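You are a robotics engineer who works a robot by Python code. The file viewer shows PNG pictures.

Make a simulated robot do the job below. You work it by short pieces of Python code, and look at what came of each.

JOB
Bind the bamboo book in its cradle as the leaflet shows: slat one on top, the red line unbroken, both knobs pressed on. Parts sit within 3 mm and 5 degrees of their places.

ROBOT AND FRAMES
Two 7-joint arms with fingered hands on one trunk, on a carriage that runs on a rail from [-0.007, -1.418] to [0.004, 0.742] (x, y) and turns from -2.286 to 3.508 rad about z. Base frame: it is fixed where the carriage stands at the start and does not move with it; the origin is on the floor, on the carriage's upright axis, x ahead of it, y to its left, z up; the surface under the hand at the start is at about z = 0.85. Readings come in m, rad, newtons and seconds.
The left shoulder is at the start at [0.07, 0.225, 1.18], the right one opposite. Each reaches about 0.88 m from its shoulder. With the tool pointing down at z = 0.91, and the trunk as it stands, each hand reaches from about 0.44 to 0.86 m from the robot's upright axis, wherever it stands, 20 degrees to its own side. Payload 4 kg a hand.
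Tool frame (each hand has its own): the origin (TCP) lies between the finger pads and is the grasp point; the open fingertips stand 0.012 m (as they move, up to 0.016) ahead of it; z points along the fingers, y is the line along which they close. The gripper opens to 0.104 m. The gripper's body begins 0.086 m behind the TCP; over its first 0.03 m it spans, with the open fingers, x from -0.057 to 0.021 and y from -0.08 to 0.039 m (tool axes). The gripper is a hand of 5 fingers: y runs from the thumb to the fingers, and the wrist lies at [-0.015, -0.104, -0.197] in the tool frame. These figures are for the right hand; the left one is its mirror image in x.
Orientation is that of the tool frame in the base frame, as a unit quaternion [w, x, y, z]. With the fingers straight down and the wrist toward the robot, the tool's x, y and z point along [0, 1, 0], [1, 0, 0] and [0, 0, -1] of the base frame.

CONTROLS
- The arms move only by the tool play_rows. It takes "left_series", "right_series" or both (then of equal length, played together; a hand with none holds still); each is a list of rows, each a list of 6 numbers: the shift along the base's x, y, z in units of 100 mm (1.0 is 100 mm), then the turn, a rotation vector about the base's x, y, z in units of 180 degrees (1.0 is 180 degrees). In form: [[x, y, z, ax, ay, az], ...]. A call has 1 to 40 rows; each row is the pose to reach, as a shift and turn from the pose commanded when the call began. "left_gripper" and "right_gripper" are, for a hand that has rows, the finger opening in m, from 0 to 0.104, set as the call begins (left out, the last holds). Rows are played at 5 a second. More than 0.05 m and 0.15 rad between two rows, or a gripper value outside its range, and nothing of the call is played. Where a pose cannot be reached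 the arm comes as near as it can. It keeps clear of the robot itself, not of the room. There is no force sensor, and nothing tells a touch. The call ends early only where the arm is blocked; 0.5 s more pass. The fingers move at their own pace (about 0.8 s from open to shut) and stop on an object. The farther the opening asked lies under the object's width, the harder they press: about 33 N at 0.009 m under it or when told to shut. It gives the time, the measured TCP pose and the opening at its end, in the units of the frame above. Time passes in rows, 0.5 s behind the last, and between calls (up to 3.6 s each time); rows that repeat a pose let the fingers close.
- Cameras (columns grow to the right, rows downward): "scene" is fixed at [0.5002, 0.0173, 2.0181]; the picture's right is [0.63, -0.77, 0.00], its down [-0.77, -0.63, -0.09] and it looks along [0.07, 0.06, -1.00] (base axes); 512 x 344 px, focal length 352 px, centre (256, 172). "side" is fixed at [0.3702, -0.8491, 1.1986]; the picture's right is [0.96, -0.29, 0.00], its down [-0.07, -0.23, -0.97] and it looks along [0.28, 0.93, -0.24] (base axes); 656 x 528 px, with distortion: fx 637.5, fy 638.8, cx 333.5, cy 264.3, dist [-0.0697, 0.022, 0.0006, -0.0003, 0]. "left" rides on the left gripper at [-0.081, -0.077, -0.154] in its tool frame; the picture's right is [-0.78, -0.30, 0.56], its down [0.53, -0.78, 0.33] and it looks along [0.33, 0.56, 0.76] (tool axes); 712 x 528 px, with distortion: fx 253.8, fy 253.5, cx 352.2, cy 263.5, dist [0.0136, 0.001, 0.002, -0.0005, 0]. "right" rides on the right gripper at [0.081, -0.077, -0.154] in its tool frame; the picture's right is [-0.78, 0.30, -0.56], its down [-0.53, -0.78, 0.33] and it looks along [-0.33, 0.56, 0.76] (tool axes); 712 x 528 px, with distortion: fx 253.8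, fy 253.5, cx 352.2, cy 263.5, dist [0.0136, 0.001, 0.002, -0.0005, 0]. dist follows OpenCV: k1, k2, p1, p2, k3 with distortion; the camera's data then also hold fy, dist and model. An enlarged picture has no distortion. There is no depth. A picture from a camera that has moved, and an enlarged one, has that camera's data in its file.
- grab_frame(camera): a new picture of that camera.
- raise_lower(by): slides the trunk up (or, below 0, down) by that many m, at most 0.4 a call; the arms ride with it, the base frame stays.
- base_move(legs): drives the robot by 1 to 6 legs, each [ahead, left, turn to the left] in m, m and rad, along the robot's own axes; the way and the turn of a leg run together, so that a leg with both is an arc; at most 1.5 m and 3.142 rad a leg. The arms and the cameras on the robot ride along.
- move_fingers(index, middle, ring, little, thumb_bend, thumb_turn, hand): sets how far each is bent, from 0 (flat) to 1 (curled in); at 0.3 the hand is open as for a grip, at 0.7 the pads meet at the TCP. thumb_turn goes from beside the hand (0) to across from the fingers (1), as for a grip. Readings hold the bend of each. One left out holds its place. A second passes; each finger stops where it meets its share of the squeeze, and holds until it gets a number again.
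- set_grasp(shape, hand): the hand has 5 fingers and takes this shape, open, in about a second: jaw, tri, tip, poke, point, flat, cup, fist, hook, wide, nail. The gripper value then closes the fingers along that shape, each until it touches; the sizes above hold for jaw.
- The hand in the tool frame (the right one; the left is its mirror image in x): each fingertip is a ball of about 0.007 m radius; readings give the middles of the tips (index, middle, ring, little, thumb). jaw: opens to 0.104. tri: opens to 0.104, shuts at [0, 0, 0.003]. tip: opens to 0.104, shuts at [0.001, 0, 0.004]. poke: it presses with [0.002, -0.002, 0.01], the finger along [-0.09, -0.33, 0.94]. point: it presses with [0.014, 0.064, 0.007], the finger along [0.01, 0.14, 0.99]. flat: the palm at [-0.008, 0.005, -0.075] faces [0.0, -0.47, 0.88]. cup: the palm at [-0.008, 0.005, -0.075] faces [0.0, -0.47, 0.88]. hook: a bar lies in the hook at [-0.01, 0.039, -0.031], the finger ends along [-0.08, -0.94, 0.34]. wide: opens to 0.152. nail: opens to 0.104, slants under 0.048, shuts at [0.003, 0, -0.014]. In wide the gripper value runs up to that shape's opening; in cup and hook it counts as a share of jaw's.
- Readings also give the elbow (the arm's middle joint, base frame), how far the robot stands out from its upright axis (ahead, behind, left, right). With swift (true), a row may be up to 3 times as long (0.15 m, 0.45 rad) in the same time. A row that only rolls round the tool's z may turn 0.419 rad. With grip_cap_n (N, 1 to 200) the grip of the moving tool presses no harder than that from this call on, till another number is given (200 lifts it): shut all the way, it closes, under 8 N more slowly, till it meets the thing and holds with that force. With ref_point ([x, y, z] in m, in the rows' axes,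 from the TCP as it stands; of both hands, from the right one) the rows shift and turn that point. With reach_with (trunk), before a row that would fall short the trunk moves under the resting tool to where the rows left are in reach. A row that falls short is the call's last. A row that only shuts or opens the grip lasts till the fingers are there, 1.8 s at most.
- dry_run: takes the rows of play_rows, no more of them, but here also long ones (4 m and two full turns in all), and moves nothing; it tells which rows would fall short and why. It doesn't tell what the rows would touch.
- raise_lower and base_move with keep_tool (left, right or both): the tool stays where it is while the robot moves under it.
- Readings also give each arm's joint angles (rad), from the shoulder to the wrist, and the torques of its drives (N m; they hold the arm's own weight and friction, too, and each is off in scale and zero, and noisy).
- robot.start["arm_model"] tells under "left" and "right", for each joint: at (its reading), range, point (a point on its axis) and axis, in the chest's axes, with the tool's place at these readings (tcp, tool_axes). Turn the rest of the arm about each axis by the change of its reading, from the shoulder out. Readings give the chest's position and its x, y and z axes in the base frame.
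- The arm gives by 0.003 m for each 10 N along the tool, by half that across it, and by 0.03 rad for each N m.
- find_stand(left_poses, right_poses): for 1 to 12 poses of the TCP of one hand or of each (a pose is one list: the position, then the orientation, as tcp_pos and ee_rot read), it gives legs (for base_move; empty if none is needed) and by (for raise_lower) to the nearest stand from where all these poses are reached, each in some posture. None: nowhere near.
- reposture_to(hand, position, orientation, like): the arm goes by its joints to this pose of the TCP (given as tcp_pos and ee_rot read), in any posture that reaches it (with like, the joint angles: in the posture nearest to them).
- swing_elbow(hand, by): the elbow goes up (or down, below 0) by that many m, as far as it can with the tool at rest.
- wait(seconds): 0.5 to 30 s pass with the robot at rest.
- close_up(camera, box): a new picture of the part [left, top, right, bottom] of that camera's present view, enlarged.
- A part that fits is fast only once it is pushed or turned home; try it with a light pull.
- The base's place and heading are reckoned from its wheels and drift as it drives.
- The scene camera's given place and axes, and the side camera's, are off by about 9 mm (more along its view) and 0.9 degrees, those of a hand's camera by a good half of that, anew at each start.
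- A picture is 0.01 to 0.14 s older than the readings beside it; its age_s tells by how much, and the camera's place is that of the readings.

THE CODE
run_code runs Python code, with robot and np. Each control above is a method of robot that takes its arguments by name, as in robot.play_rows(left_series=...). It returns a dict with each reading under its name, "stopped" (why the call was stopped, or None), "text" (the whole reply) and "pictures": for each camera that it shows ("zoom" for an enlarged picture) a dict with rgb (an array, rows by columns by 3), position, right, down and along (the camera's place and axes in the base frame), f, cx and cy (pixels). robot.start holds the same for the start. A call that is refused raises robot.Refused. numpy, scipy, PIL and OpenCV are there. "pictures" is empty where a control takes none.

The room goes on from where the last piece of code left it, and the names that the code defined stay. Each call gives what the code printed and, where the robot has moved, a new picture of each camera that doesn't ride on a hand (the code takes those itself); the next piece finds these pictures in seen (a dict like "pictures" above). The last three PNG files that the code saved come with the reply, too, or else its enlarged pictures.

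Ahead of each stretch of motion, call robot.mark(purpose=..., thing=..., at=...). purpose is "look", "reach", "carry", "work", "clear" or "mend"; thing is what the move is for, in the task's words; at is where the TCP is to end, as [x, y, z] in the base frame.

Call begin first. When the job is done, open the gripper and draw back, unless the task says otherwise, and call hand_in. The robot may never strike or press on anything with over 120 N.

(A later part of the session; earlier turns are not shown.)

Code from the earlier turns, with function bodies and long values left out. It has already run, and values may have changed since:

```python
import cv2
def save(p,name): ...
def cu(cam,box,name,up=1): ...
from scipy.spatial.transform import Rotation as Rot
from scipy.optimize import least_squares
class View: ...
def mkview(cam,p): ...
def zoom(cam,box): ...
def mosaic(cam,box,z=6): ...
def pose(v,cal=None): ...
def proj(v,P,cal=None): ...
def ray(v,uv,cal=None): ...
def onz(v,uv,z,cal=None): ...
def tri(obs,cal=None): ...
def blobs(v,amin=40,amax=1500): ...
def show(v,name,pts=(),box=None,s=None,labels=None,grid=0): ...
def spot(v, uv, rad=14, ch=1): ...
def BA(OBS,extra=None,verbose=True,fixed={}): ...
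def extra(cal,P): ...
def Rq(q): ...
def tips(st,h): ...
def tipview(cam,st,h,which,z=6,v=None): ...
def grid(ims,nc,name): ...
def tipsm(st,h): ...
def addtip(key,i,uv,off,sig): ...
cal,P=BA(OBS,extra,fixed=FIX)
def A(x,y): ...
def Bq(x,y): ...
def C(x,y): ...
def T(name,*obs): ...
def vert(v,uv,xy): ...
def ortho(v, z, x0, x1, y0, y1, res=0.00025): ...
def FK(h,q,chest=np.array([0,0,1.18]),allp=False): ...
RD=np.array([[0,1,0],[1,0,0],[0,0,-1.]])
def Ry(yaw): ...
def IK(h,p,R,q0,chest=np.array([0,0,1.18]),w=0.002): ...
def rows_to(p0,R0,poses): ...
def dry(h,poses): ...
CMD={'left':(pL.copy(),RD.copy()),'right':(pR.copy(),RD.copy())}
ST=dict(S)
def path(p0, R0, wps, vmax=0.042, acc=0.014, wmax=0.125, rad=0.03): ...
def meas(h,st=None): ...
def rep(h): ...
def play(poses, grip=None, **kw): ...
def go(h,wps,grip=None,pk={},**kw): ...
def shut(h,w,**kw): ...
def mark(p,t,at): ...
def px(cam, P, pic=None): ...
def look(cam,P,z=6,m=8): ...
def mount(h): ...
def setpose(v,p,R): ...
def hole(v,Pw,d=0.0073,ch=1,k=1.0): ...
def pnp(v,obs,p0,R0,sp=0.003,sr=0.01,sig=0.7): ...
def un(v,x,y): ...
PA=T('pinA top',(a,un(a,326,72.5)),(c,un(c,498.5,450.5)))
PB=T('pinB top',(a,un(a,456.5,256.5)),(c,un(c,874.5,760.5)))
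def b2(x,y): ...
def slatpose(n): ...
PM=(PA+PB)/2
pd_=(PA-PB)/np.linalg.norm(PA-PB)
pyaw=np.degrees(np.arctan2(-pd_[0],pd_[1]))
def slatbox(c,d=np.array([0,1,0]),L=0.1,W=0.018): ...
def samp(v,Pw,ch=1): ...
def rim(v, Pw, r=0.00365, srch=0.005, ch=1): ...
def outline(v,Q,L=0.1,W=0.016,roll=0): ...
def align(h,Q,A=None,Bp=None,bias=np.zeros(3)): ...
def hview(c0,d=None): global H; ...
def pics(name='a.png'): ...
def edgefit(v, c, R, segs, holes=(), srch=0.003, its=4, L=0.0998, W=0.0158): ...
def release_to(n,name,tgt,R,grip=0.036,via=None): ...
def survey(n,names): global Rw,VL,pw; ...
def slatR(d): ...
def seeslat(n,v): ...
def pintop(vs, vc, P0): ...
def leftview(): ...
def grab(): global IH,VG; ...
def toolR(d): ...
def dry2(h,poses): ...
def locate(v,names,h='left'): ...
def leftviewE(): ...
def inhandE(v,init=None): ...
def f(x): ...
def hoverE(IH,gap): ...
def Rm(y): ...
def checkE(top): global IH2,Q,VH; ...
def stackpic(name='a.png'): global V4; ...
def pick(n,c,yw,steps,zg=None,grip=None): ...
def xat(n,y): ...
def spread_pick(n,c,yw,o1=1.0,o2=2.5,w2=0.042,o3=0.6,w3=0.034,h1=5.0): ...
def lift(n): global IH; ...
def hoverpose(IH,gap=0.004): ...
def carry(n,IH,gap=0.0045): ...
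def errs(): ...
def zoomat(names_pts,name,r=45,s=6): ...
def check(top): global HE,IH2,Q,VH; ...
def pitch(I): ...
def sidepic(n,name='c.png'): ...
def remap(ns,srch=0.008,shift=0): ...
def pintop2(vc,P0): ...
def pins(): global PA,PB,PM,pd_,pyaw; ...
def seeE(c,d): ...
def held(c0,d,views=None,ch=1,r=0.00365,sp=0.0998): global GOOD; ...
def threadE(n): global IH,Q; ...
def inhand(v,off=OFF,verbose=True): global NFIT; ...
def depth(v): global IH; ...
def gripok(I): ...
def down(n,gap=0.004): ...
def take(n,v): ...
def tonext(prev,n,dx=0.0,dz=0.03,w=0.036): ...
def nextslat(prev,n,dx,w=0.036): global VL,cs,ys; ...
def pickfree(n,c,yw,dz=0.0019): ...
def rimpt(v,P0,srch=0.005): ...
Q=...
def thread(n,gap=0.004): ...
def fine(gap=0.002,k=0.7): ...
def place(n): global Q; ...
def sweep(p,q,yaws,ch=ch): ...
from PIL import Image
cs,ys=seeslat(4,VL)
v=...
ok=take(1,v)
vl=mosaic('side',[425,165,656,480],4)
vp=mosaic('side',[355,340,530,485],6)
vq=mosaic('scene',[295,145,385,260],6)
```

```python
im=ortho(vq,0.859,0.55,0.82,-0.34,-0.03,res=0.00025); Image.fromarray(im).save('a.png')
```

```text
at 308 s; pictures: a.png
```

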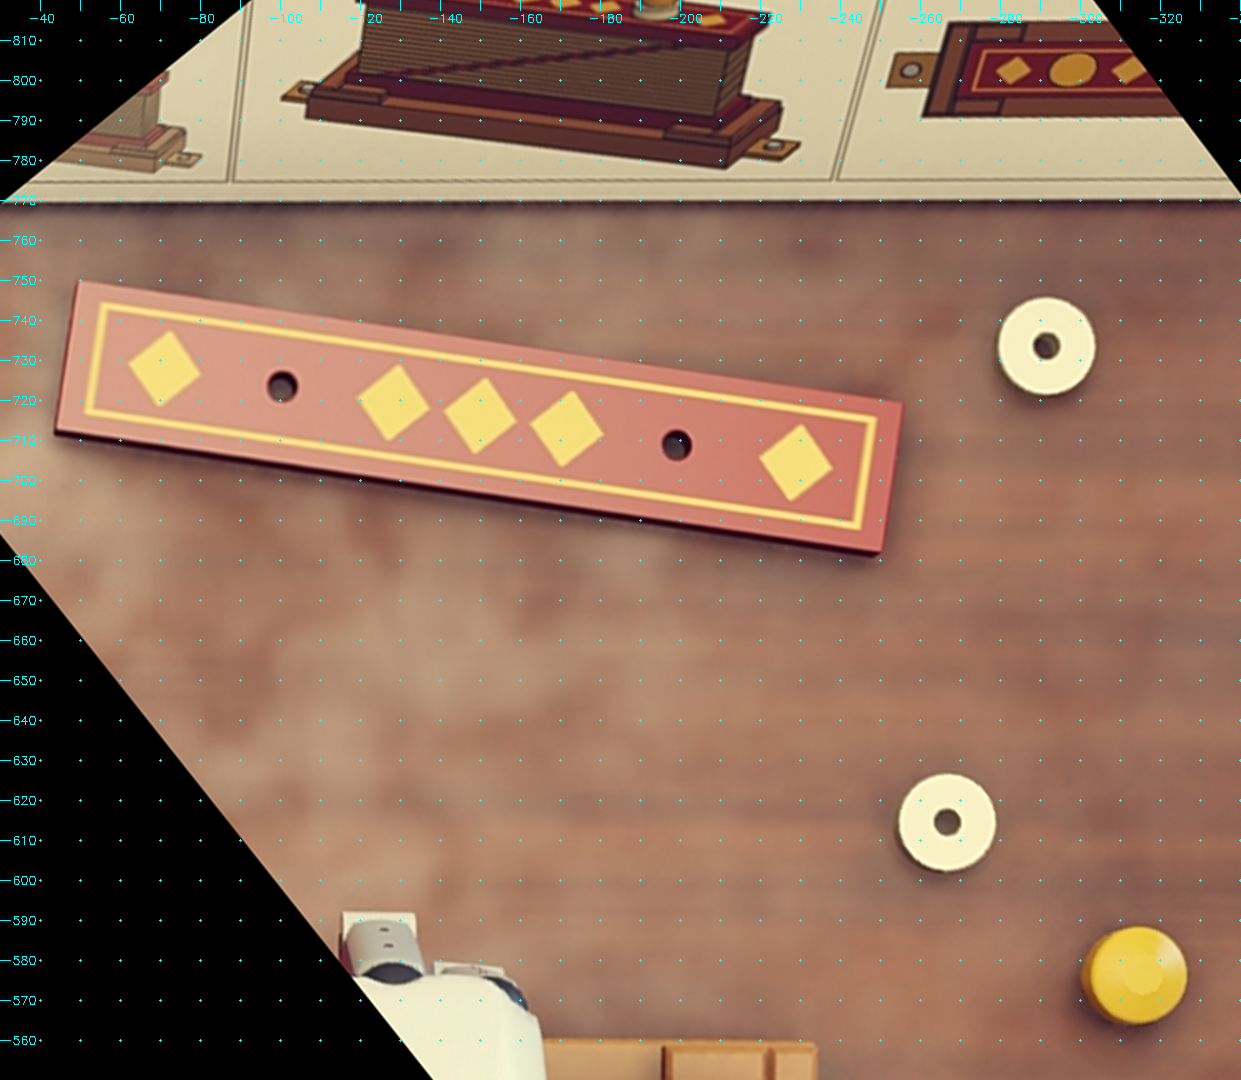

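```python
def both(P0,r,ch,srch=0.004,views=None,name=''):
    views=views or (vq,vp); obs=[]
    for v in views:
        x=rim(v,P0,r=r,ch=ch,srch=srch); print('  ',v.cam,None if x is None else np.round(x[1:],5)); obs.append((v,x[0]))
    return T(name,*obs)
for k in ('ca','cb'): P[k]=both(P[k],0.0038,0,name=k)
P['w1']=both(np.array([0.6148,-0.2673,0.857]),0.0035,1,name='w1'); P['w2']=both(np.array([0.7342,-0.2921,0.857]),0.0035,1,name='w2')
print(np.linalg.norm(P['ca']-P['cb']))
# knob 2
s1=1.1; s2=1.3; f=lambda x,y,s:np.array([(x+.5)/s-.5,(y+.5)/s-.5])
K2=T('k2 top',(vp,f(167,725,s1)),(vq,f(373,784,s2)))
def ring(c,r,n=40): a=np.linspace(0,2*np.pi,n,endpoint=False); return np.array(c)+r*np.stack([np.cos(a),np.sin(a),0*a],1)
pts=np.vstack([ring(K2,0.005,12),ring([K2[0],K2[1],0.8705],0.012,24),ring([K2[0],K2[1],0.861],0.012,24),ring([K2[0],K2[1],0.849],0.009,24),ring(P['w1'],0.012,24),ring(P['w1']-[0,0,0.008],0.012,24)])
show(vp,'a.png',proj(vp,pts),box=[50,520,360,850],s=3.5)
print(CMD['right'],ST['right_fingertips'],ST['right_joint angles'])
```

```text
scene [141.6036   0.0038   0.    ]
   side [159.2915   0.0036   0.0001]
ca [ 0.7234 -0.1005  0.859 ] [array([ 0.1, -0. ]), array([-0.2,  0. ])]
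   scene [144.5317   0.0037   0.    ]
   side [166.9679   0.0036   0.    ]
cb [ 0.7088 -0.1991  0.8589] [array([ 0., -0.]), array([-0.1,  0. ])]
   scene [161.9072   0.0034   0.    ]
   side [177.2386   0.0035   0.    ]
w1 [ 0.6147 -0.2672  0.857 ] [array([ 0., -0.]), array([-0.,  0.])]
   scene [172.7518   0.0034   0.    ]
   side [181.8698   0.0035   0.    ]
w2 [ 0.7341 -0.2921  0.857 ] [array([ 0.1, -0. ]), array([-0.3,  0.1])]
0.09968073949897818
k2 top [ 0.5756 -0.3118  0.8735] [array([-0.3,  0. ]), array([ 0.1, -0.1])]
(array([ 0.6 , -0.37,  1.16]), array([[-0.,  1.,  0.],
       [ 1.,  0., -0.],
       [-0.,  0., -1.]])) [[0.0074, 0.0324, 0.0045], [-0.0071, 0.0335, 0.0034], [-0.0244, -0.0069, -0.0556], [-0.0363, -0.0075, -0.062], [-0.0003, -0.0338, 0.0031]] [1.569, 1.061, -1.042, 1.609, -1.874, 1.529, -2.669]
at 308 s; pictures: a.png
```

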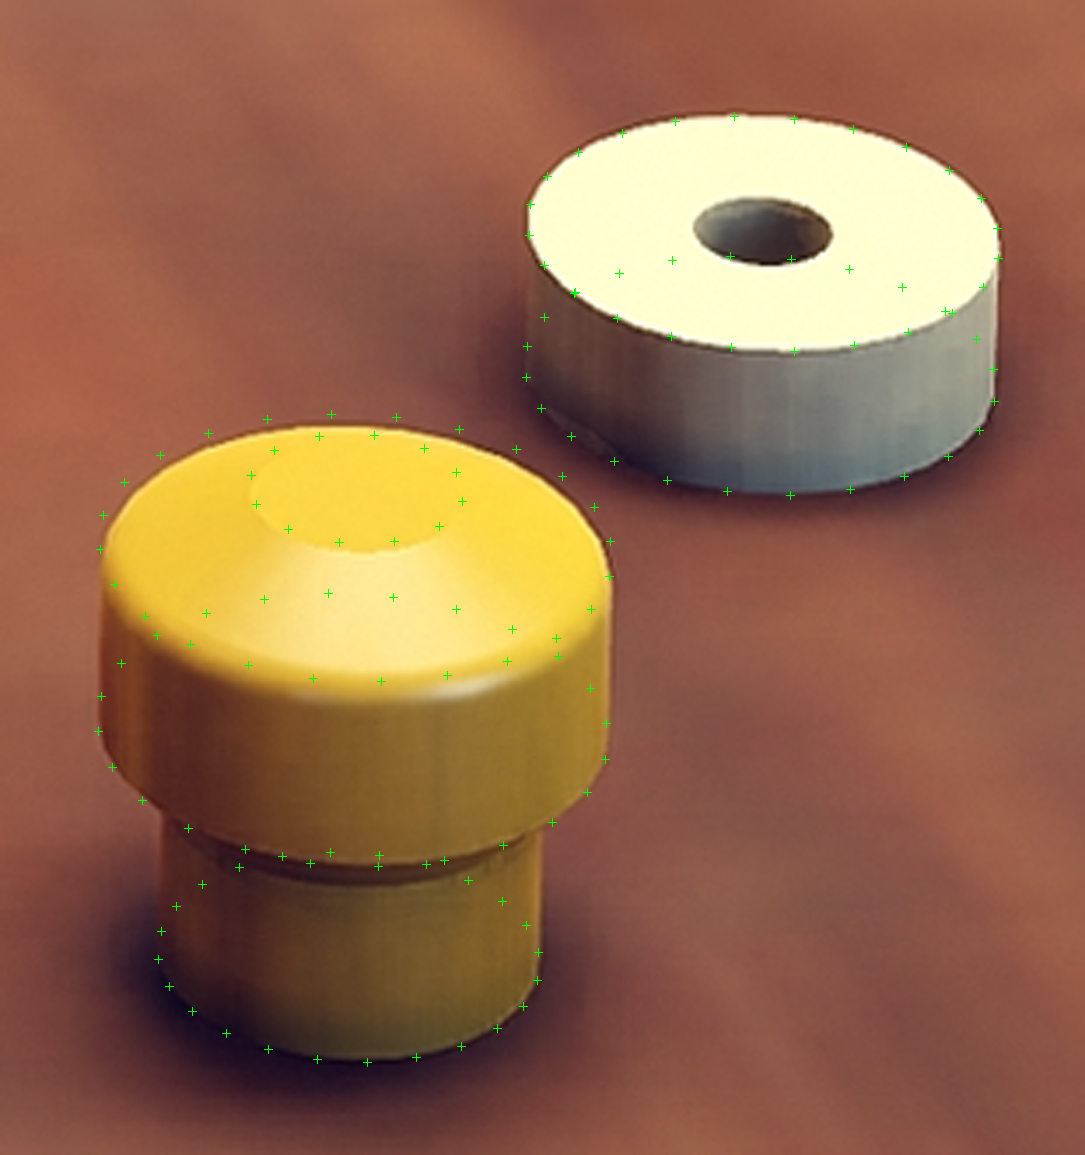

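```python
cc=(P['ca']+P['cb'])/2; dc=(P['ca']-P['cb'])/np.linalg.norm(P['ca']-P['cb']); yc=np.degrees(np.arctan2(-dc[0],dc[1])); Rc_=Ry(yc)
gc=np.array([cc[0]+0.0008,cc[1]-0.0007,0.8600])
pl,Rl=CMD['left']; pr,Rr=CMD['right']
L=[CMD['left']]+path(pl,Rl,[(np.array([pl[0],pl[1],1.02]),Rl,0.035,0.035),(np.array([0.50,0.23,1.02]),Ry(0),None)])
Rp=[CMD['right']]*4+path(pr,Rr,[(np.array([0.695,-0.19,1.0]),Rc_,None,0.08),(gc+[-0.002,0,0.06],Rc_,None,0.03),(gc+[0,0,0.016],Rc_,0.016,0.006),(gc+[0,0,0.001],Rc_,0.006)])
print(len(L),len(Rp),yc,gc)
def body(h,p,R):
    s=1 if h=='right' else -1
    return np.array([p+R@np.array(x) for x in ([0,0,0],[-0.02*s,-0.01,-0.09],[-0.015*s,-0.104,-0.197],[0.081*s,-0.077,-0.154])])
N=max(len(L),len(Rp)); Lx=L+[L[-1]]*(N-len(L)); Rx=Rp+[Rp[-1]]*(N-len(Rp))
print([round(float(np.linalg.norm(body('left',*a)[:,None]-body('right',*b)[None],axis=2).min()),2) for a,b in zip(Lx,Rx)])
dry2('right',Rp[4::3]+[Rp[-1]])
```

```text
14 20 -8.436361414319686 [ 0.7169 -0.1505  0.86  ]
[0.23, 0.23, 0.21, 0.19, 0.19, 0.21, 0.21, 0.22, 0.24, 0.26, 0.28, 0.3, 0.31, 0.32, 0.33, 0.33, 0.33, 0.33, 0.33, 0.33]
every row is in reach
right fingertips at the last pose, as now bent (base frame): [[0.752, -0.147, 0.858], [0.751, -0.163, 0.858], [0.708, -0.174, 0.917], [0.705, -0.185, 0.924], [0.685, -0.146, 0.859]]
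at 308 s; pictures: scene, side
```

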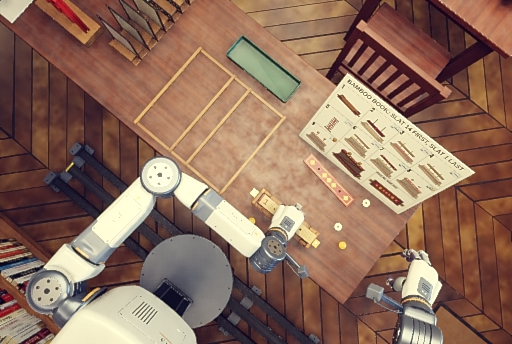

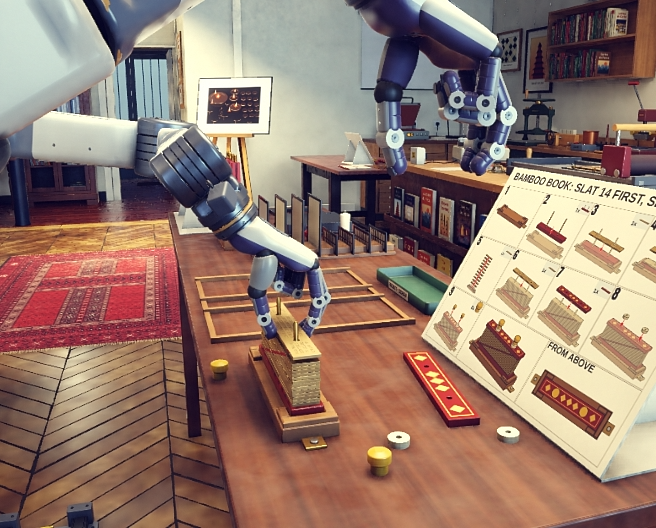

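```python
mark('reach','the red cover (right hand), while the left lets go of slat 1',gc)
play({'left':L,'right':Rp},{'left':0.040,'right':0.046})
stackpic('b.png'); pins()
H={'side':look('side',np.vstack([slatbox(cc,dc),cc+[0,0,0.05]]),m=12),'scene':look('scene',slatbox(cc,dc),m=8)}; pics()
VR=setpose(mosaic('right',[180,120,470,420],4),*CMD['right']); show(VR,'c.png',proj(VR,np.array([P['ca'],P['cb']])),s=0.8)
print(ST['right_fingertips'],ST['right_joint torques'])
```

```text
left tcp [0.499  0.2292 1.0205] err mm [-1.  -0.8  0.5] deg [ 0.   -0.16  0.32] w 0.0378 elbow [0.241, 0.5205, 1.1804] q [ 1.51  1.11 -1.4   2.23  1.04 -1.4   1.14] t 313.1
right tcp [ 0.7183 -0.1515  0.863 ] err mm [ 1.4 -1.   2. ] deg [-0.01 -0.16  0.16] w 0.0438 elbow [0.3682, -0.3545, 1.0793] q [ 1.22  0.45 -1.34  1.23 -2.44  1.15 -2.11] t 313.1
pin [ 0.5279 -0.0634  0.9632] moved mm [-0.05 -0.04  0.  ] 162.5
pin [ 0.5272 -0.1629  0.9632] moved mm [-0.05 -0.04  0.  ] 145.4
[[0.0085, 0.0305, 0.0045], [-0.0077, 0.0299, 0.0039], [-0.0255, -0.0073, -0.0561], [-0.0363, -0.0075, -0.062], [-0.0001, -0.0308, 0.0035]] [19.44, 0.58, 6.18, 2.28, -0.8, -0.33, -0.06]
at 313 s; pictures: scene, side, b.png, a.png, c.png
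```

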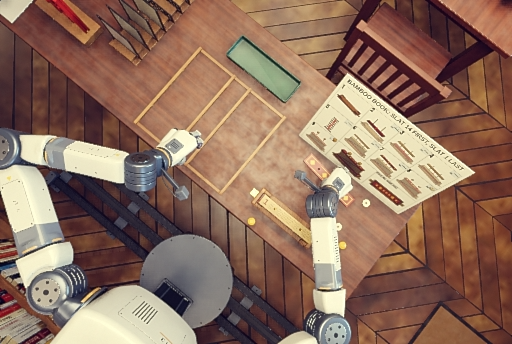

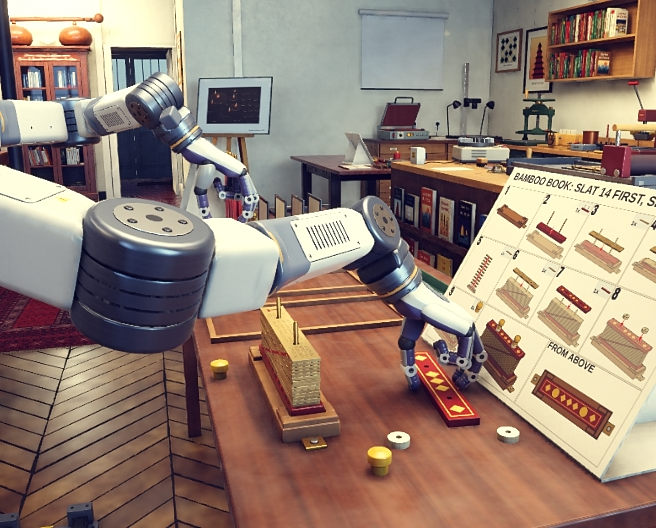

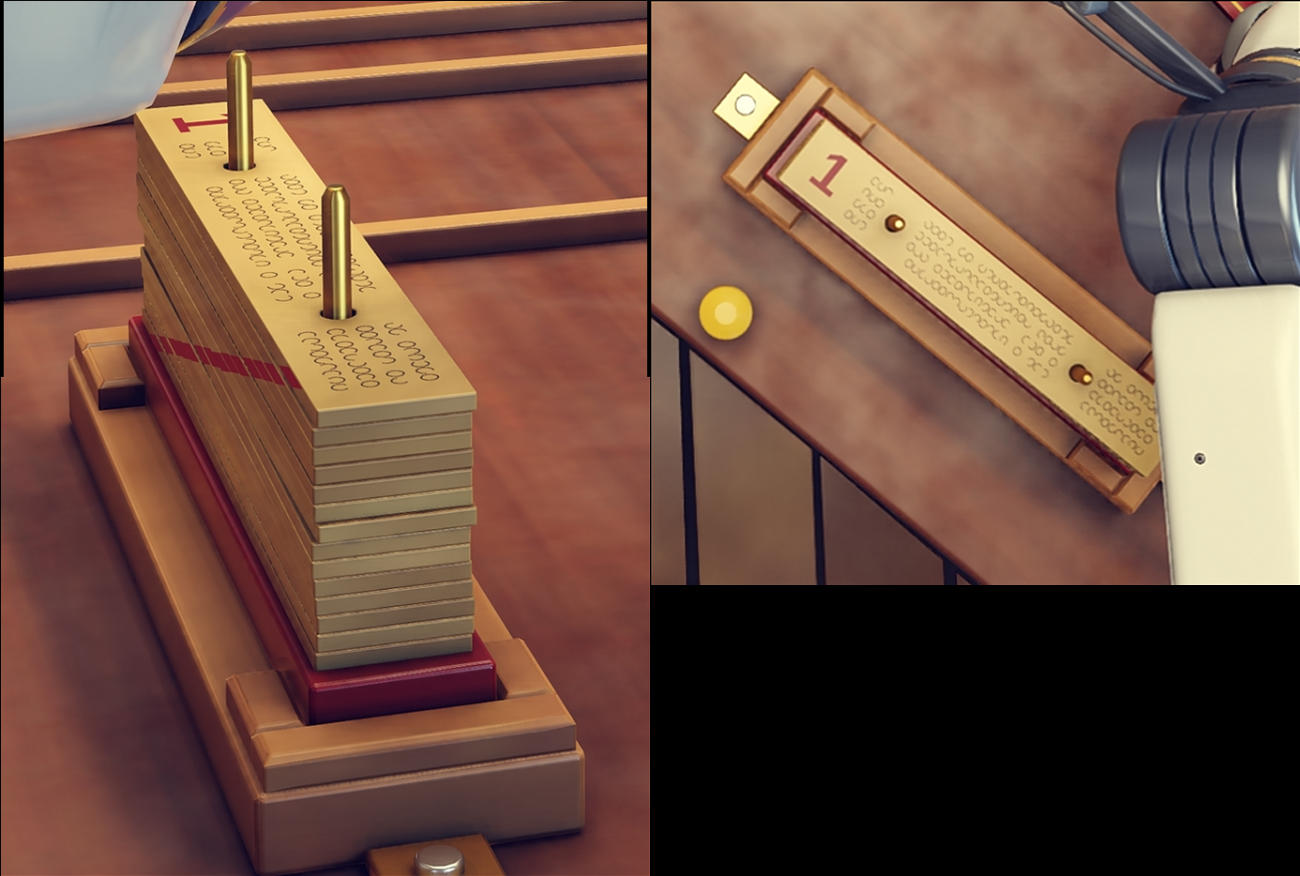

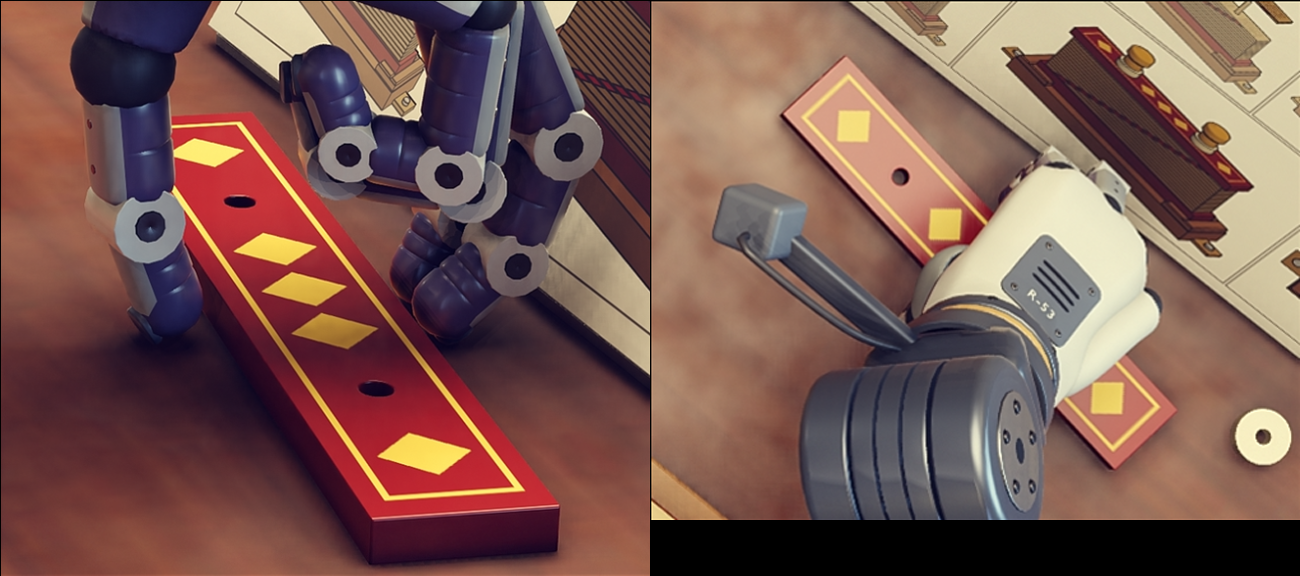

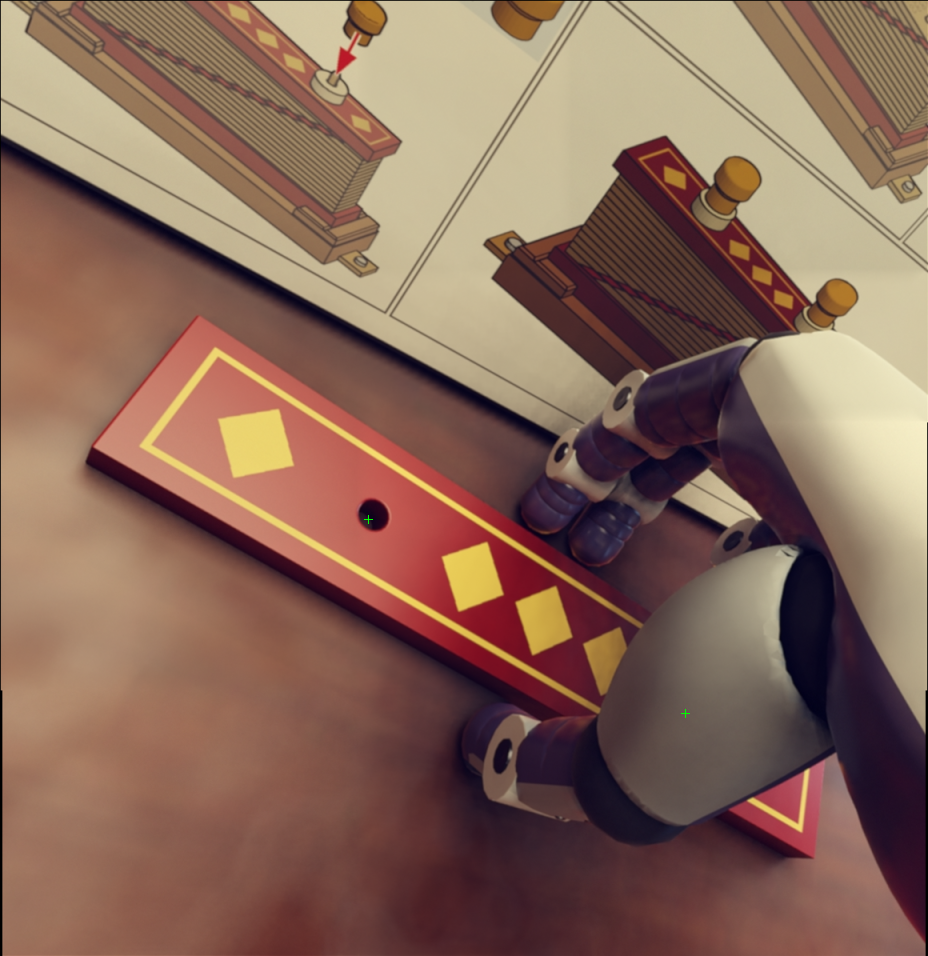

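```python
pm,Rm=meas('right'); tips=np.array(ST['right_fingertips'])[[0,1,4]]@Rm.T+pm; print(tips)
v=H['side']; pts=[t for t in tips]+[np.array([t[0],t[1],0.849]) for t in tips]
u=proj(v,np.array(pts)); show(v,'a.png',u,box=[u[:,0].min()-90,u[:,1].min()-110,u[:,0].max()+110,u[:,1].max()+60],s=2.4)
# pose of the hand from its own camera: hole and diamonds
def blob(v,P0,r=0.0115):
    k=np.arange(-r,r,0.0001); X,Y=np.meshgrid(k,k,indexing='ij'); G=samp(v,P0+np.stack([X,Y,0*X],-1),1)
    m=(G>(np.percentile(G,90)+np.percentile(G,20))/2).astype(np.uint8); n,lab=cv2.connectedComponents(m); m=lab==lab[len(k)//2,len(k)//2]
    c=P0+[X[m].mean(),Y[m].mean(),0]; return proj(v,c),c,m.sum()*0.01
DI={}
for s in (0.080,0.022,0,-0.022,-0.080):
    uv,c,a=blob(vq,cc+dc*s); DI[s]=c; print(s,((c-cc)@dc).round(4),((c-cc)@np.cross([0,0,1],dc)).round(4),round(a))
obs=[(DI[s],blob(VR,DI[s])[0]) for s in (0.080,0.022,0)]+[(P['ca'],rim(VR,P['ca'],ch=0)[0])]
pnp(VR,obs,*CMD['right'],sig=0.4)
```

```text
[[ 0.7497 -0.1475  0.8586]
 [ 0.7468 -0.1634  0.8592]
 [ 0.6878 -0.1472  0.8594]]
0.08 0.0796 -0.0001 180
0.022 0.0218 -0.0001 182
0 -0.0001 -0.0 182
-0.022 -0.022 -0.0 184
-0.08 -0.0799 -0.0 185
pnp n 4 dpos mm [-1.71  0.86  0.32] deg [0.02 0.   0.07] res px [0.1 0.  0.  0.1]
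at 313 s; pictures: a.png
```

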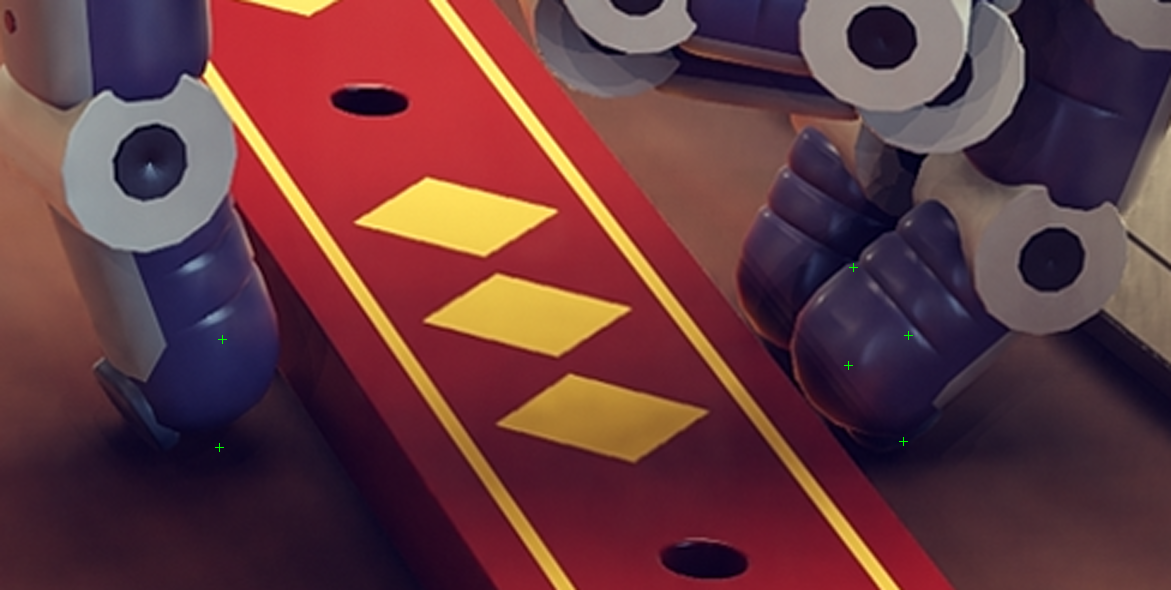

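```python
CS=[0.0798,0.0219,0,-0.0219,-0.0798]
def coverinhand(c0=np.zeros(3),verbose=True):
    v=setpose(mosaic('right',[180,120,470,420],4),np.zeros(3),RD); c=np.array(c0); R=slatR(np.array([0,1.,0]))
    for it in range(2):
        q=[np.array([s,0,0]) for s in CS[:3]]+[np.array([0.0499,0,0])]
        uv=[blob(v,c+R@x)[0] for x in q[:3]]+[rim(v,c+R@q[3],ch=0)[0]]
        f=lambda x:np.concatenate([proj(v,c+x[:3]+Rot.from_rotvec(x[3:]).as_matrix()@R@a)-u for a,u in zip(q,uv)]+[[x[4]/0.001],x[:3]/0.02])
        s=least_squares(f,np.zeros(6),x_scale=0.001); c=c+s.x[:3]; R=Rot.from_rotvec(s.x[3:]).as_matrix()@R
    if verbose: print('cover in hand mm',(c*1000).round(2),'deg',np.degrees(Rot.from_matrix(R@slatR(np.array([0,1.,0])).T).as_rotvec()).round(2),np.abs(s.fun).max().round(2))
    global VR; VR=v
    return c,R
IC=coverinhand([0.001,0,-0.002])
p0,R0=CMD['right']
play({'right':[(p0+[0.0008,0,-0.0008],R0)]*4},{'right':0.0},grip_cap_n=20)
IC=coverinhand(IC[0]); print(ST['right_fingertips'])
if ST['right_gripper_width']>0.028:
    p0,R0=CMD['right']; mark('carry','the red cover onto the pins',[PM[0],PM[1],0.951])
    go('right',[(p0+[-0.002,0,0.022],R0,0.008)]); IC=coverinhand(IC[0])
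H={'side':look('side',np.vstack([slatbox(cc,dc),cc+[0,0,0.06]]),m=12),'scene':look('scene',slatbox(cc,dc),m=8)}; pics()
```

```text
cover in hand mm [ 0.99 -0.23 -2.44] deg [-0.59 -0.   -0.41] 0.3
right tcp [ 0.7191 -0.1504  0.8624] err mm [1.4 0.1 2.2] deg [-0.01 -0.16  0.16] w 0.0315 elbow [0.3636, -0.3557, 1.0795] q [ 1.22  0.44 -1.34  1.23 -2.44  1.14 -2.11] t 314.4
cover in hand mm [-0.15 -0.42 -2.09] deg [-0.62  0.   -0.59] 0.23
[[0.0084, 0.0225, 0.0037], [-0.0089, 0.0236, 0.0041], [-0.0256, -0.0074, -0.0583], [-0.0354, -0.0064, -0.0665], [0.0001, -0.0255, 0.0033]]
right tcp [ 0.7173 -0.1516  0.8833] err mm [ 1.6 -1.1  1.1] deg [-0.01 -0.16  0.16] w 0.0311 elbow [0.3698, -0.3578, 1.089] q [ 1.24  0.46 -1.34  1.26 -2.42  1.18 -2.12] t 315.5
cover in hand mm [-0.18 -0.29 -2.12] deg [-1.13  0.   -0.24] 0.32
at 316 s; pictures: scene, side, a.png
```

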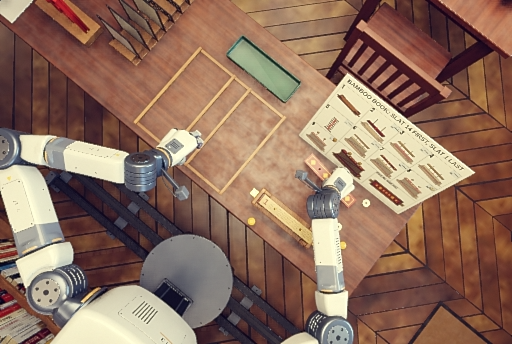

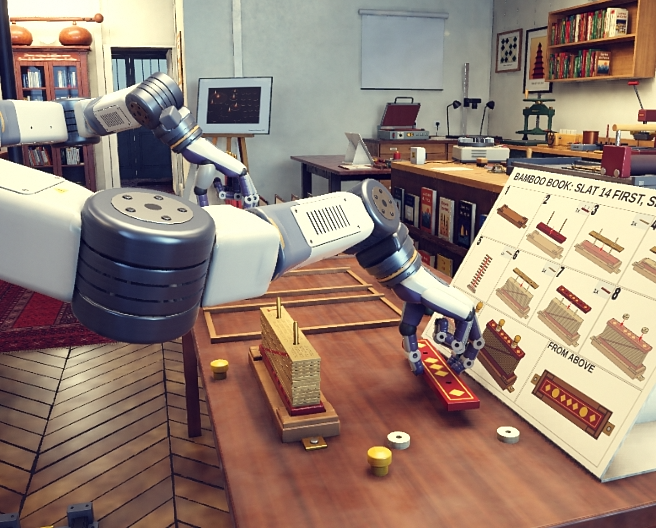

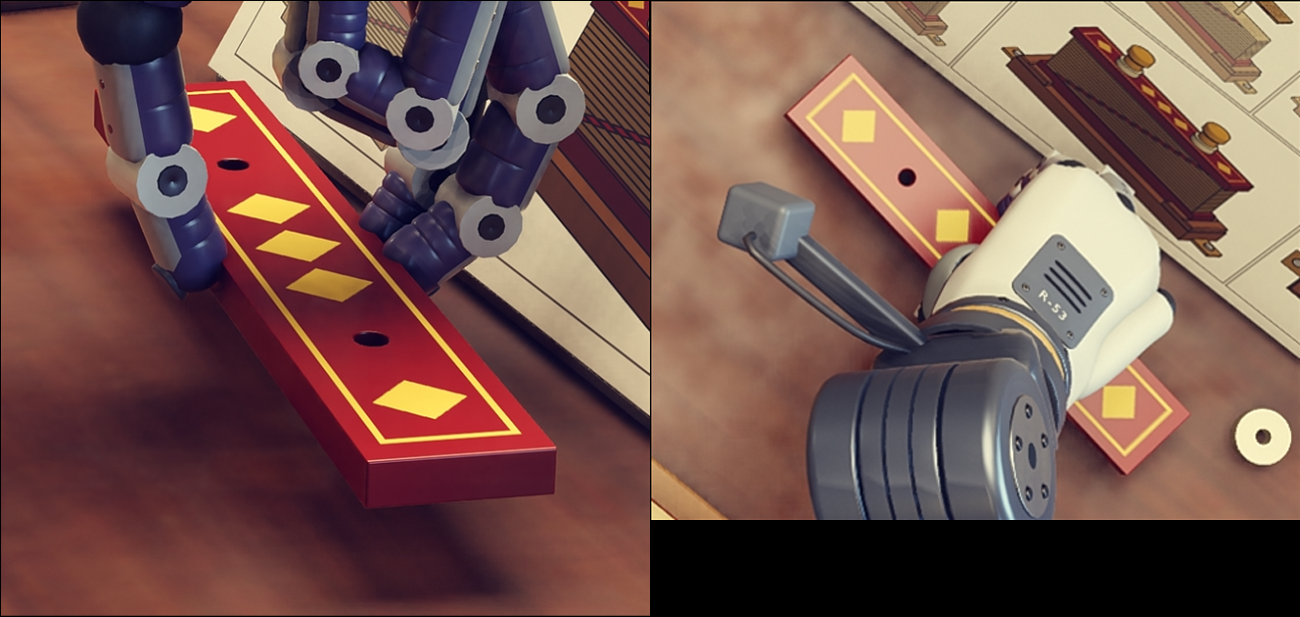

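```python
def covercheck(top):
    global H,Q
    H={'side':look('side',np.vstack([slatbox(top,pd_,0.105,0.02),PB-[0,0,0.03]])),'scene':look('scene',slatbox(top,pd_,0.105,0.02),m=4)}
    c=np.array(top); R=slatR(pd_)
    for it in range(2):
        obs=[]
        for cam,s in (('scene',0.0499),('side',0.0499),('side',-0.0499)):
            x=rim(H[cam],c+R[:,0]*s,ch=0,r=0.0037,srch=0.004 if it==0 else 0.002)
            if x is None or x[1]<25 or abs(x[2]-0.0037)>0.0005: print('  no hole',cam,s,None if x is None else np.round(x[1:],4)); continue
            obs.append((cam,s,x[0]))
        if it:
            for cam,s in [('scene',CS[0]),('scene',CS[4])]+[('side',s) for s in CS]:
                uv,_,a=blob(H[cam],c+R[:,0]*s)
                if 170<a<200: obs.append((cam,s,uv))
        f=lambda x:np.concatenate([(proj(H[k],c+x[:3]+Rot.from_rotvec(x[3:]).as_matrix()@R[:,0]*s)-uv)/(0.2 if k=='scene' else 0.4) for k,s,uv in obs]+[[x[4]/0.001],x[:3]/0.01,x[3:]/0.1])
        s_=least_squares(f,np.zeros(6),x_scale=0.001,loss='soft_l1'); c=c+s_.x[:3]; R=Rot.from_rotvec(s_.x[3:]).as_matrix()@R
    Q=np.array([c+R[:,0]*0.04985,c-R[:,0]*0.04985])
    print('n',len(obs),'res',np.abs(s_.fun).max().round(2),'vs pins mm',((Q[0]-PA)*1000).round(2),((Q[1]-PB)*1000).round(2),'hand err',((c-(CMD['right'][0]+CMD['right'][1]@RD.T@IC[0]))*1000).round(2))
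    pics(); return Q
p0,R0=CMD['right']
Rin=Rot.from_rotvec(np.radians([-0.55,0,0.17])).as_matrix()
Dm=Rot.from_euler('z',pyaw,degrees=True).as_matrix()@Rin.T; top=np.array([PM[0],PM[1],PM[2]+0.0145])
hov=top-Dm@IC[0]-np.array([-0.001,0.0008,0.0005]); Rh=Dm@RD
go('right',[(p0+[-0.015,0.002,0.07],R0,None,0.04),(np.array([0.635,-0.13,1.012]),None,None,0.05),(hov+[0,0,0.028],Rh,None,0.016),(hov,Rh,0.009)])
IC=coverinhand(IC[0]); covercheck(top)
```

```text
right tcp [ 0.5298 -0.1135  0.9797] err mm [1.1 0.2 0.3] deg [-0.15 -0.08  0.15] w 0.0309 elbow [0.3321, -0.4311, 1.1207] q [ 1.28  0.7  -1.28  2.08 -2.34  1.59 -1.86] t 318.3
cover in hand mm [-0.19 -0.18 -2.06] deg [-1.31  0.   -0.33] 0.58
n 8 res 3.28 vs pins mm [-0.12  0.94 14.97] [-0.37  0.81 15.2 ] hand err [-1.23  1.57  1.02]
at 318 s; pictures: scene, side, a.png
```

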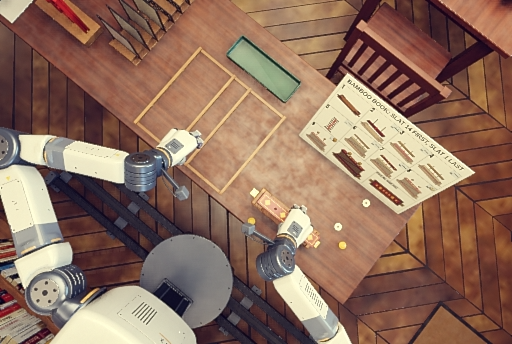

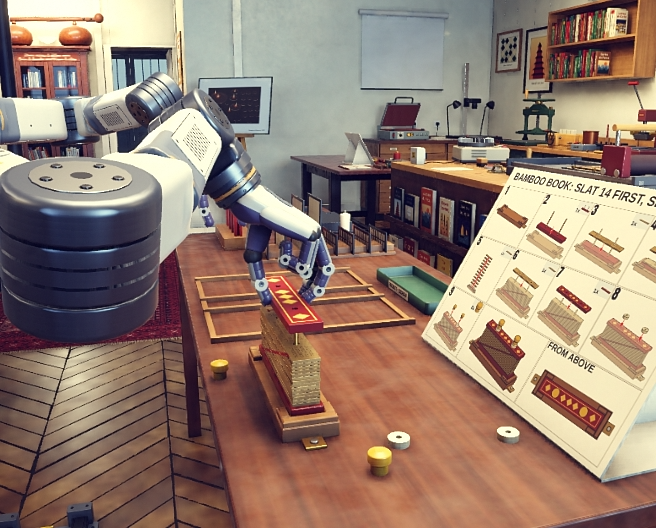

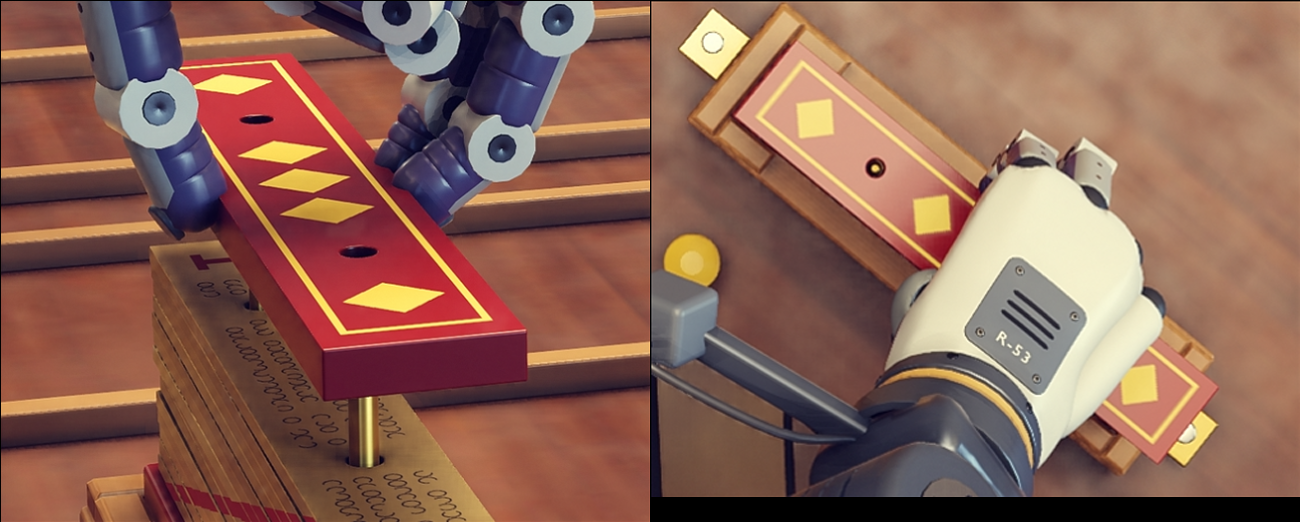

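```python
p0,R0=CMD['right']; zt=Q.mean(0)[2]; b=np.append(-errs().mean(0)*0.8,0); z1=PM[2]+0.001
go('right',[(p0+b+[0,0,PM[2]+0.0105-zt],R0,0.002,0.001),(p0+b+[0,0,z1-zt],R0,0.0025)])
IC=coverinhand(IC[0]); covercheck(np.array([PM[0],PM[1],z1])); print(ST['right_joint torques'])
```

```text
right tcp [ 0.5317 -0.115   0.9674] err mm [ 2.8 -0.6  2.1] deg [-0.23 -0.16  0.15] w 0.0308 elbow [0.3321, -0.4325, 1.1108] q [ 1.26  0.71 -1.3   2.08 -2.37  1.56 -1.86] t 320.1
cover in hand mm [-0.26 -0.19 -2.03] deg [-1.15  0.   -0.17] 0.36
n 8 res 3.57 vs pins mm [ 1.13 -0.41  1.29] [ 0.99 -0.54  1.54] hand err [-0.06  0.92  1.41]
[15.14, 0.99, 7.1, 1.36, -1.14, -0.23, -0.03]
at 320 s; pictures: scene, side, a.png
```

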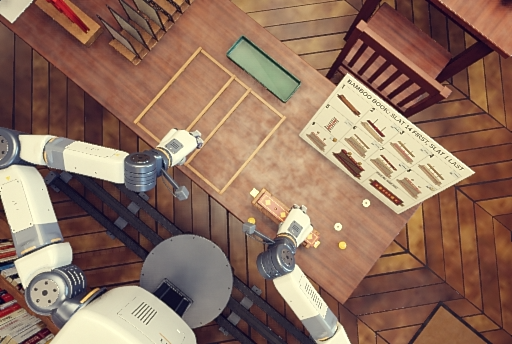

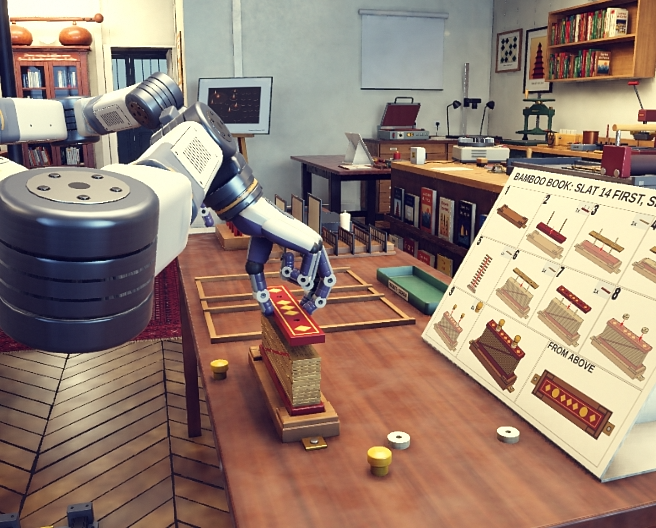

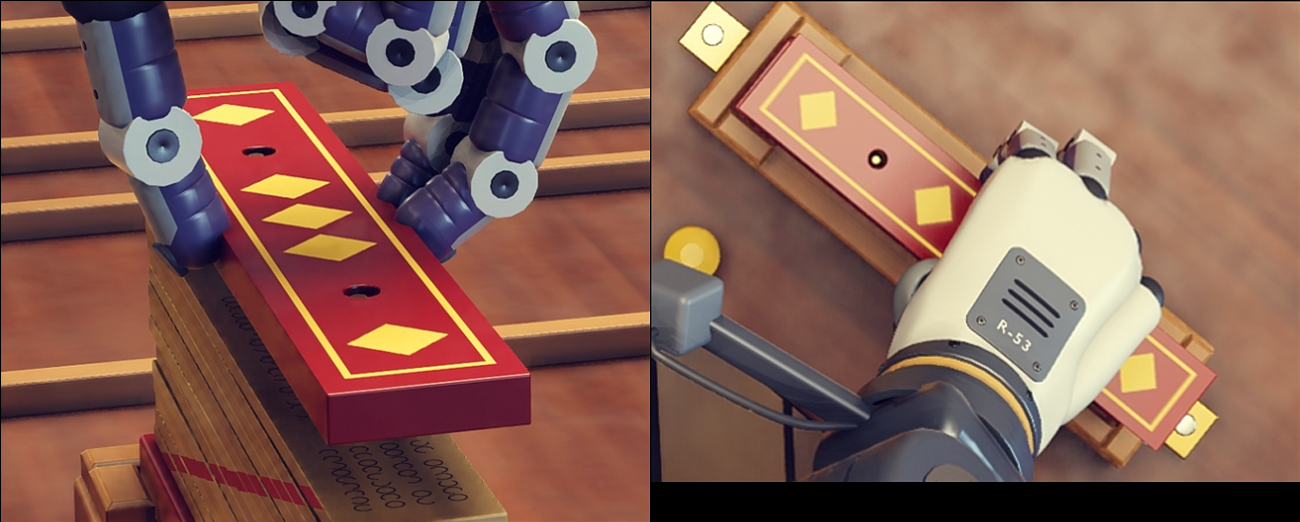

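```python
p0,R0=CMD['right']; zt=Q.mean(0)[2]
go('right',[(p0+[-0.0008,0.0002,0.9485-zt],R0,0.007)])
v=look('side',np.vstack([slatbox(np.array([PM[0],PM[1],0.9485]),pd_),PA,PB])); show(v,'c.png',s=1.0)
IC=coverinhand(IC[0]); print(ST['right_joint torques'])
```

```text
right tcp [ 0.5298 -0.1146  0.95  ] err mm [ 1.7 -0.4  0.9] deg [-0.23 -0.16  0.15] w 0.0308 elbow [0.3269, -0.4328, 1.1051] q [ 1.23  0.71 -1.32  2.08 -2.4   1.54 -1.85] t 321.2
cover in hand mm [-0.21 -0.17 -2.05] deg [-0.9   0.   -0.08] 0.14
[15.09, 0.1, 7.01, 1.04, -1.08, -0.21, -0.05]
at 321 s; pictures: scene, side, c.png
```

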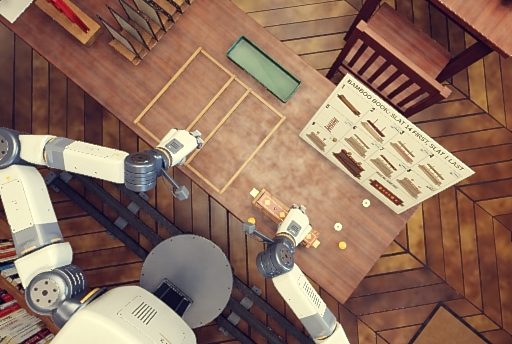

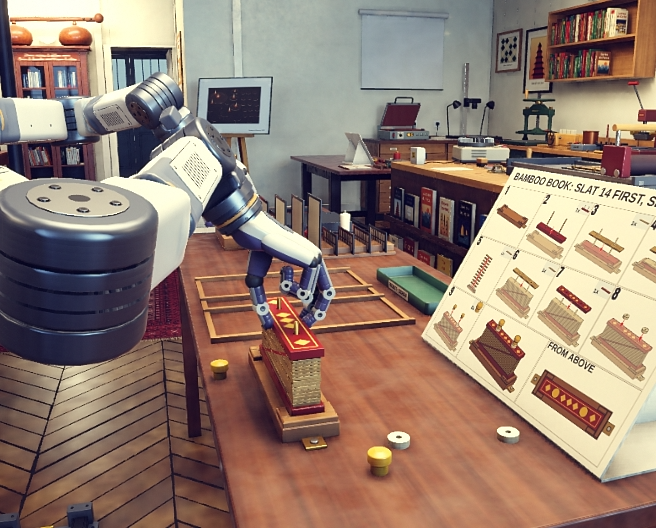

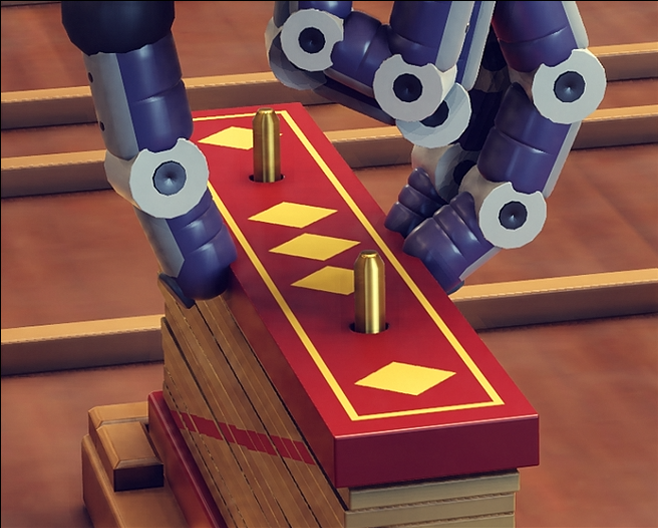

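```python
p0,R0=CMD['right']; w=P['w1']
mark('reach','the first washer, after letting go of the cover',[w[0],w[1],0.852])
ps=[CMD['right']]+path(p0,R0,[(np.array([p0[0],p0[1],1.005]),R0,0.03,0.03),(np.array([0.60,-0.22,1.0]),Ry(0),None,0.04),(np.array([w[0],w[1],0.945]),Ry(0),None)])
play({'right':ps},{'right':0.050})
r=robot.set_grasp(shape='nail',hand='right'); ST.update(r); print(r['text'][:700]); print(ST['right_fingertips'],ST['right_gripper_width'])
stackpic('b.png'); pins()
```

```text
right tcp [ 0.6175 -0.2684  0.9452] err mm [ 2.8 -1.2  0.2] deg [ 0.   -0.16  0.  ] w 0.0495 elbow [0.2696, -0.4929, 1.1196] q [ 1.22  0.96 -1.24  1.77 -2.23  1.19 -2.3 ] t 324.2
t: 325.1
left_tcp_pos: [0.499, 0.2292, 1.0205]
left_ee_rot: [0.001, 0.705, 0.709, 0.001]
left_gripper_width: 0.0378
left_shape: tri
left_bend: [0.54, 0.55, 0.95, 0.96, 0.55, 1.0]
left_fingertips: [[-0.0081, 0.027, 0.0053], [0.0082, 0.0266, 0.0041], [0.0247, -0.0073, -0.0556], [0.037, -0.0085, -0.0624], [-0.0001, -0.0275, 0.0036]]
left_joint angles: [1.504, 1.115, -1.4, 2.234, 1.03, -1.393, 1.143]
left_joint torques: [10.89, 1.7, 9.32, 1.17, -1.02, 0.26, -0.16]
left_elbow: [0.2342, 0.5242, 1.1798]
right_tcp_pos: [0.6173, -0.2679, 0.9456]
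right_ee_rot: [0.001, 0.707, 0.707, 0.001]
right_gripper_width: 0.0972
right_shape: nail
right_bend: [0.31, 0.91, 0.95, 0.96, 0.31, 0.97]
right_fingertips: [
[[0.0012, 0.0573, 0.0028], [-0.009, -0.0043, -0.0431], [-0.0252, -0.0067, -0.0551], [-0.0369, -0.009, -0.0621], [-0.0002, -0.0592, 0.0017]] 0.0972
pin [ 0.5284 -0.0633  0.9632] moved mm [0.53 0.03 0.  ] 187.1
pin [ 0.5277 -0.1629  0.9632] moved mm [ 0.48 -0.01  0.  ] 175.7
at 325 s; pictures: scene, side, b.png
```

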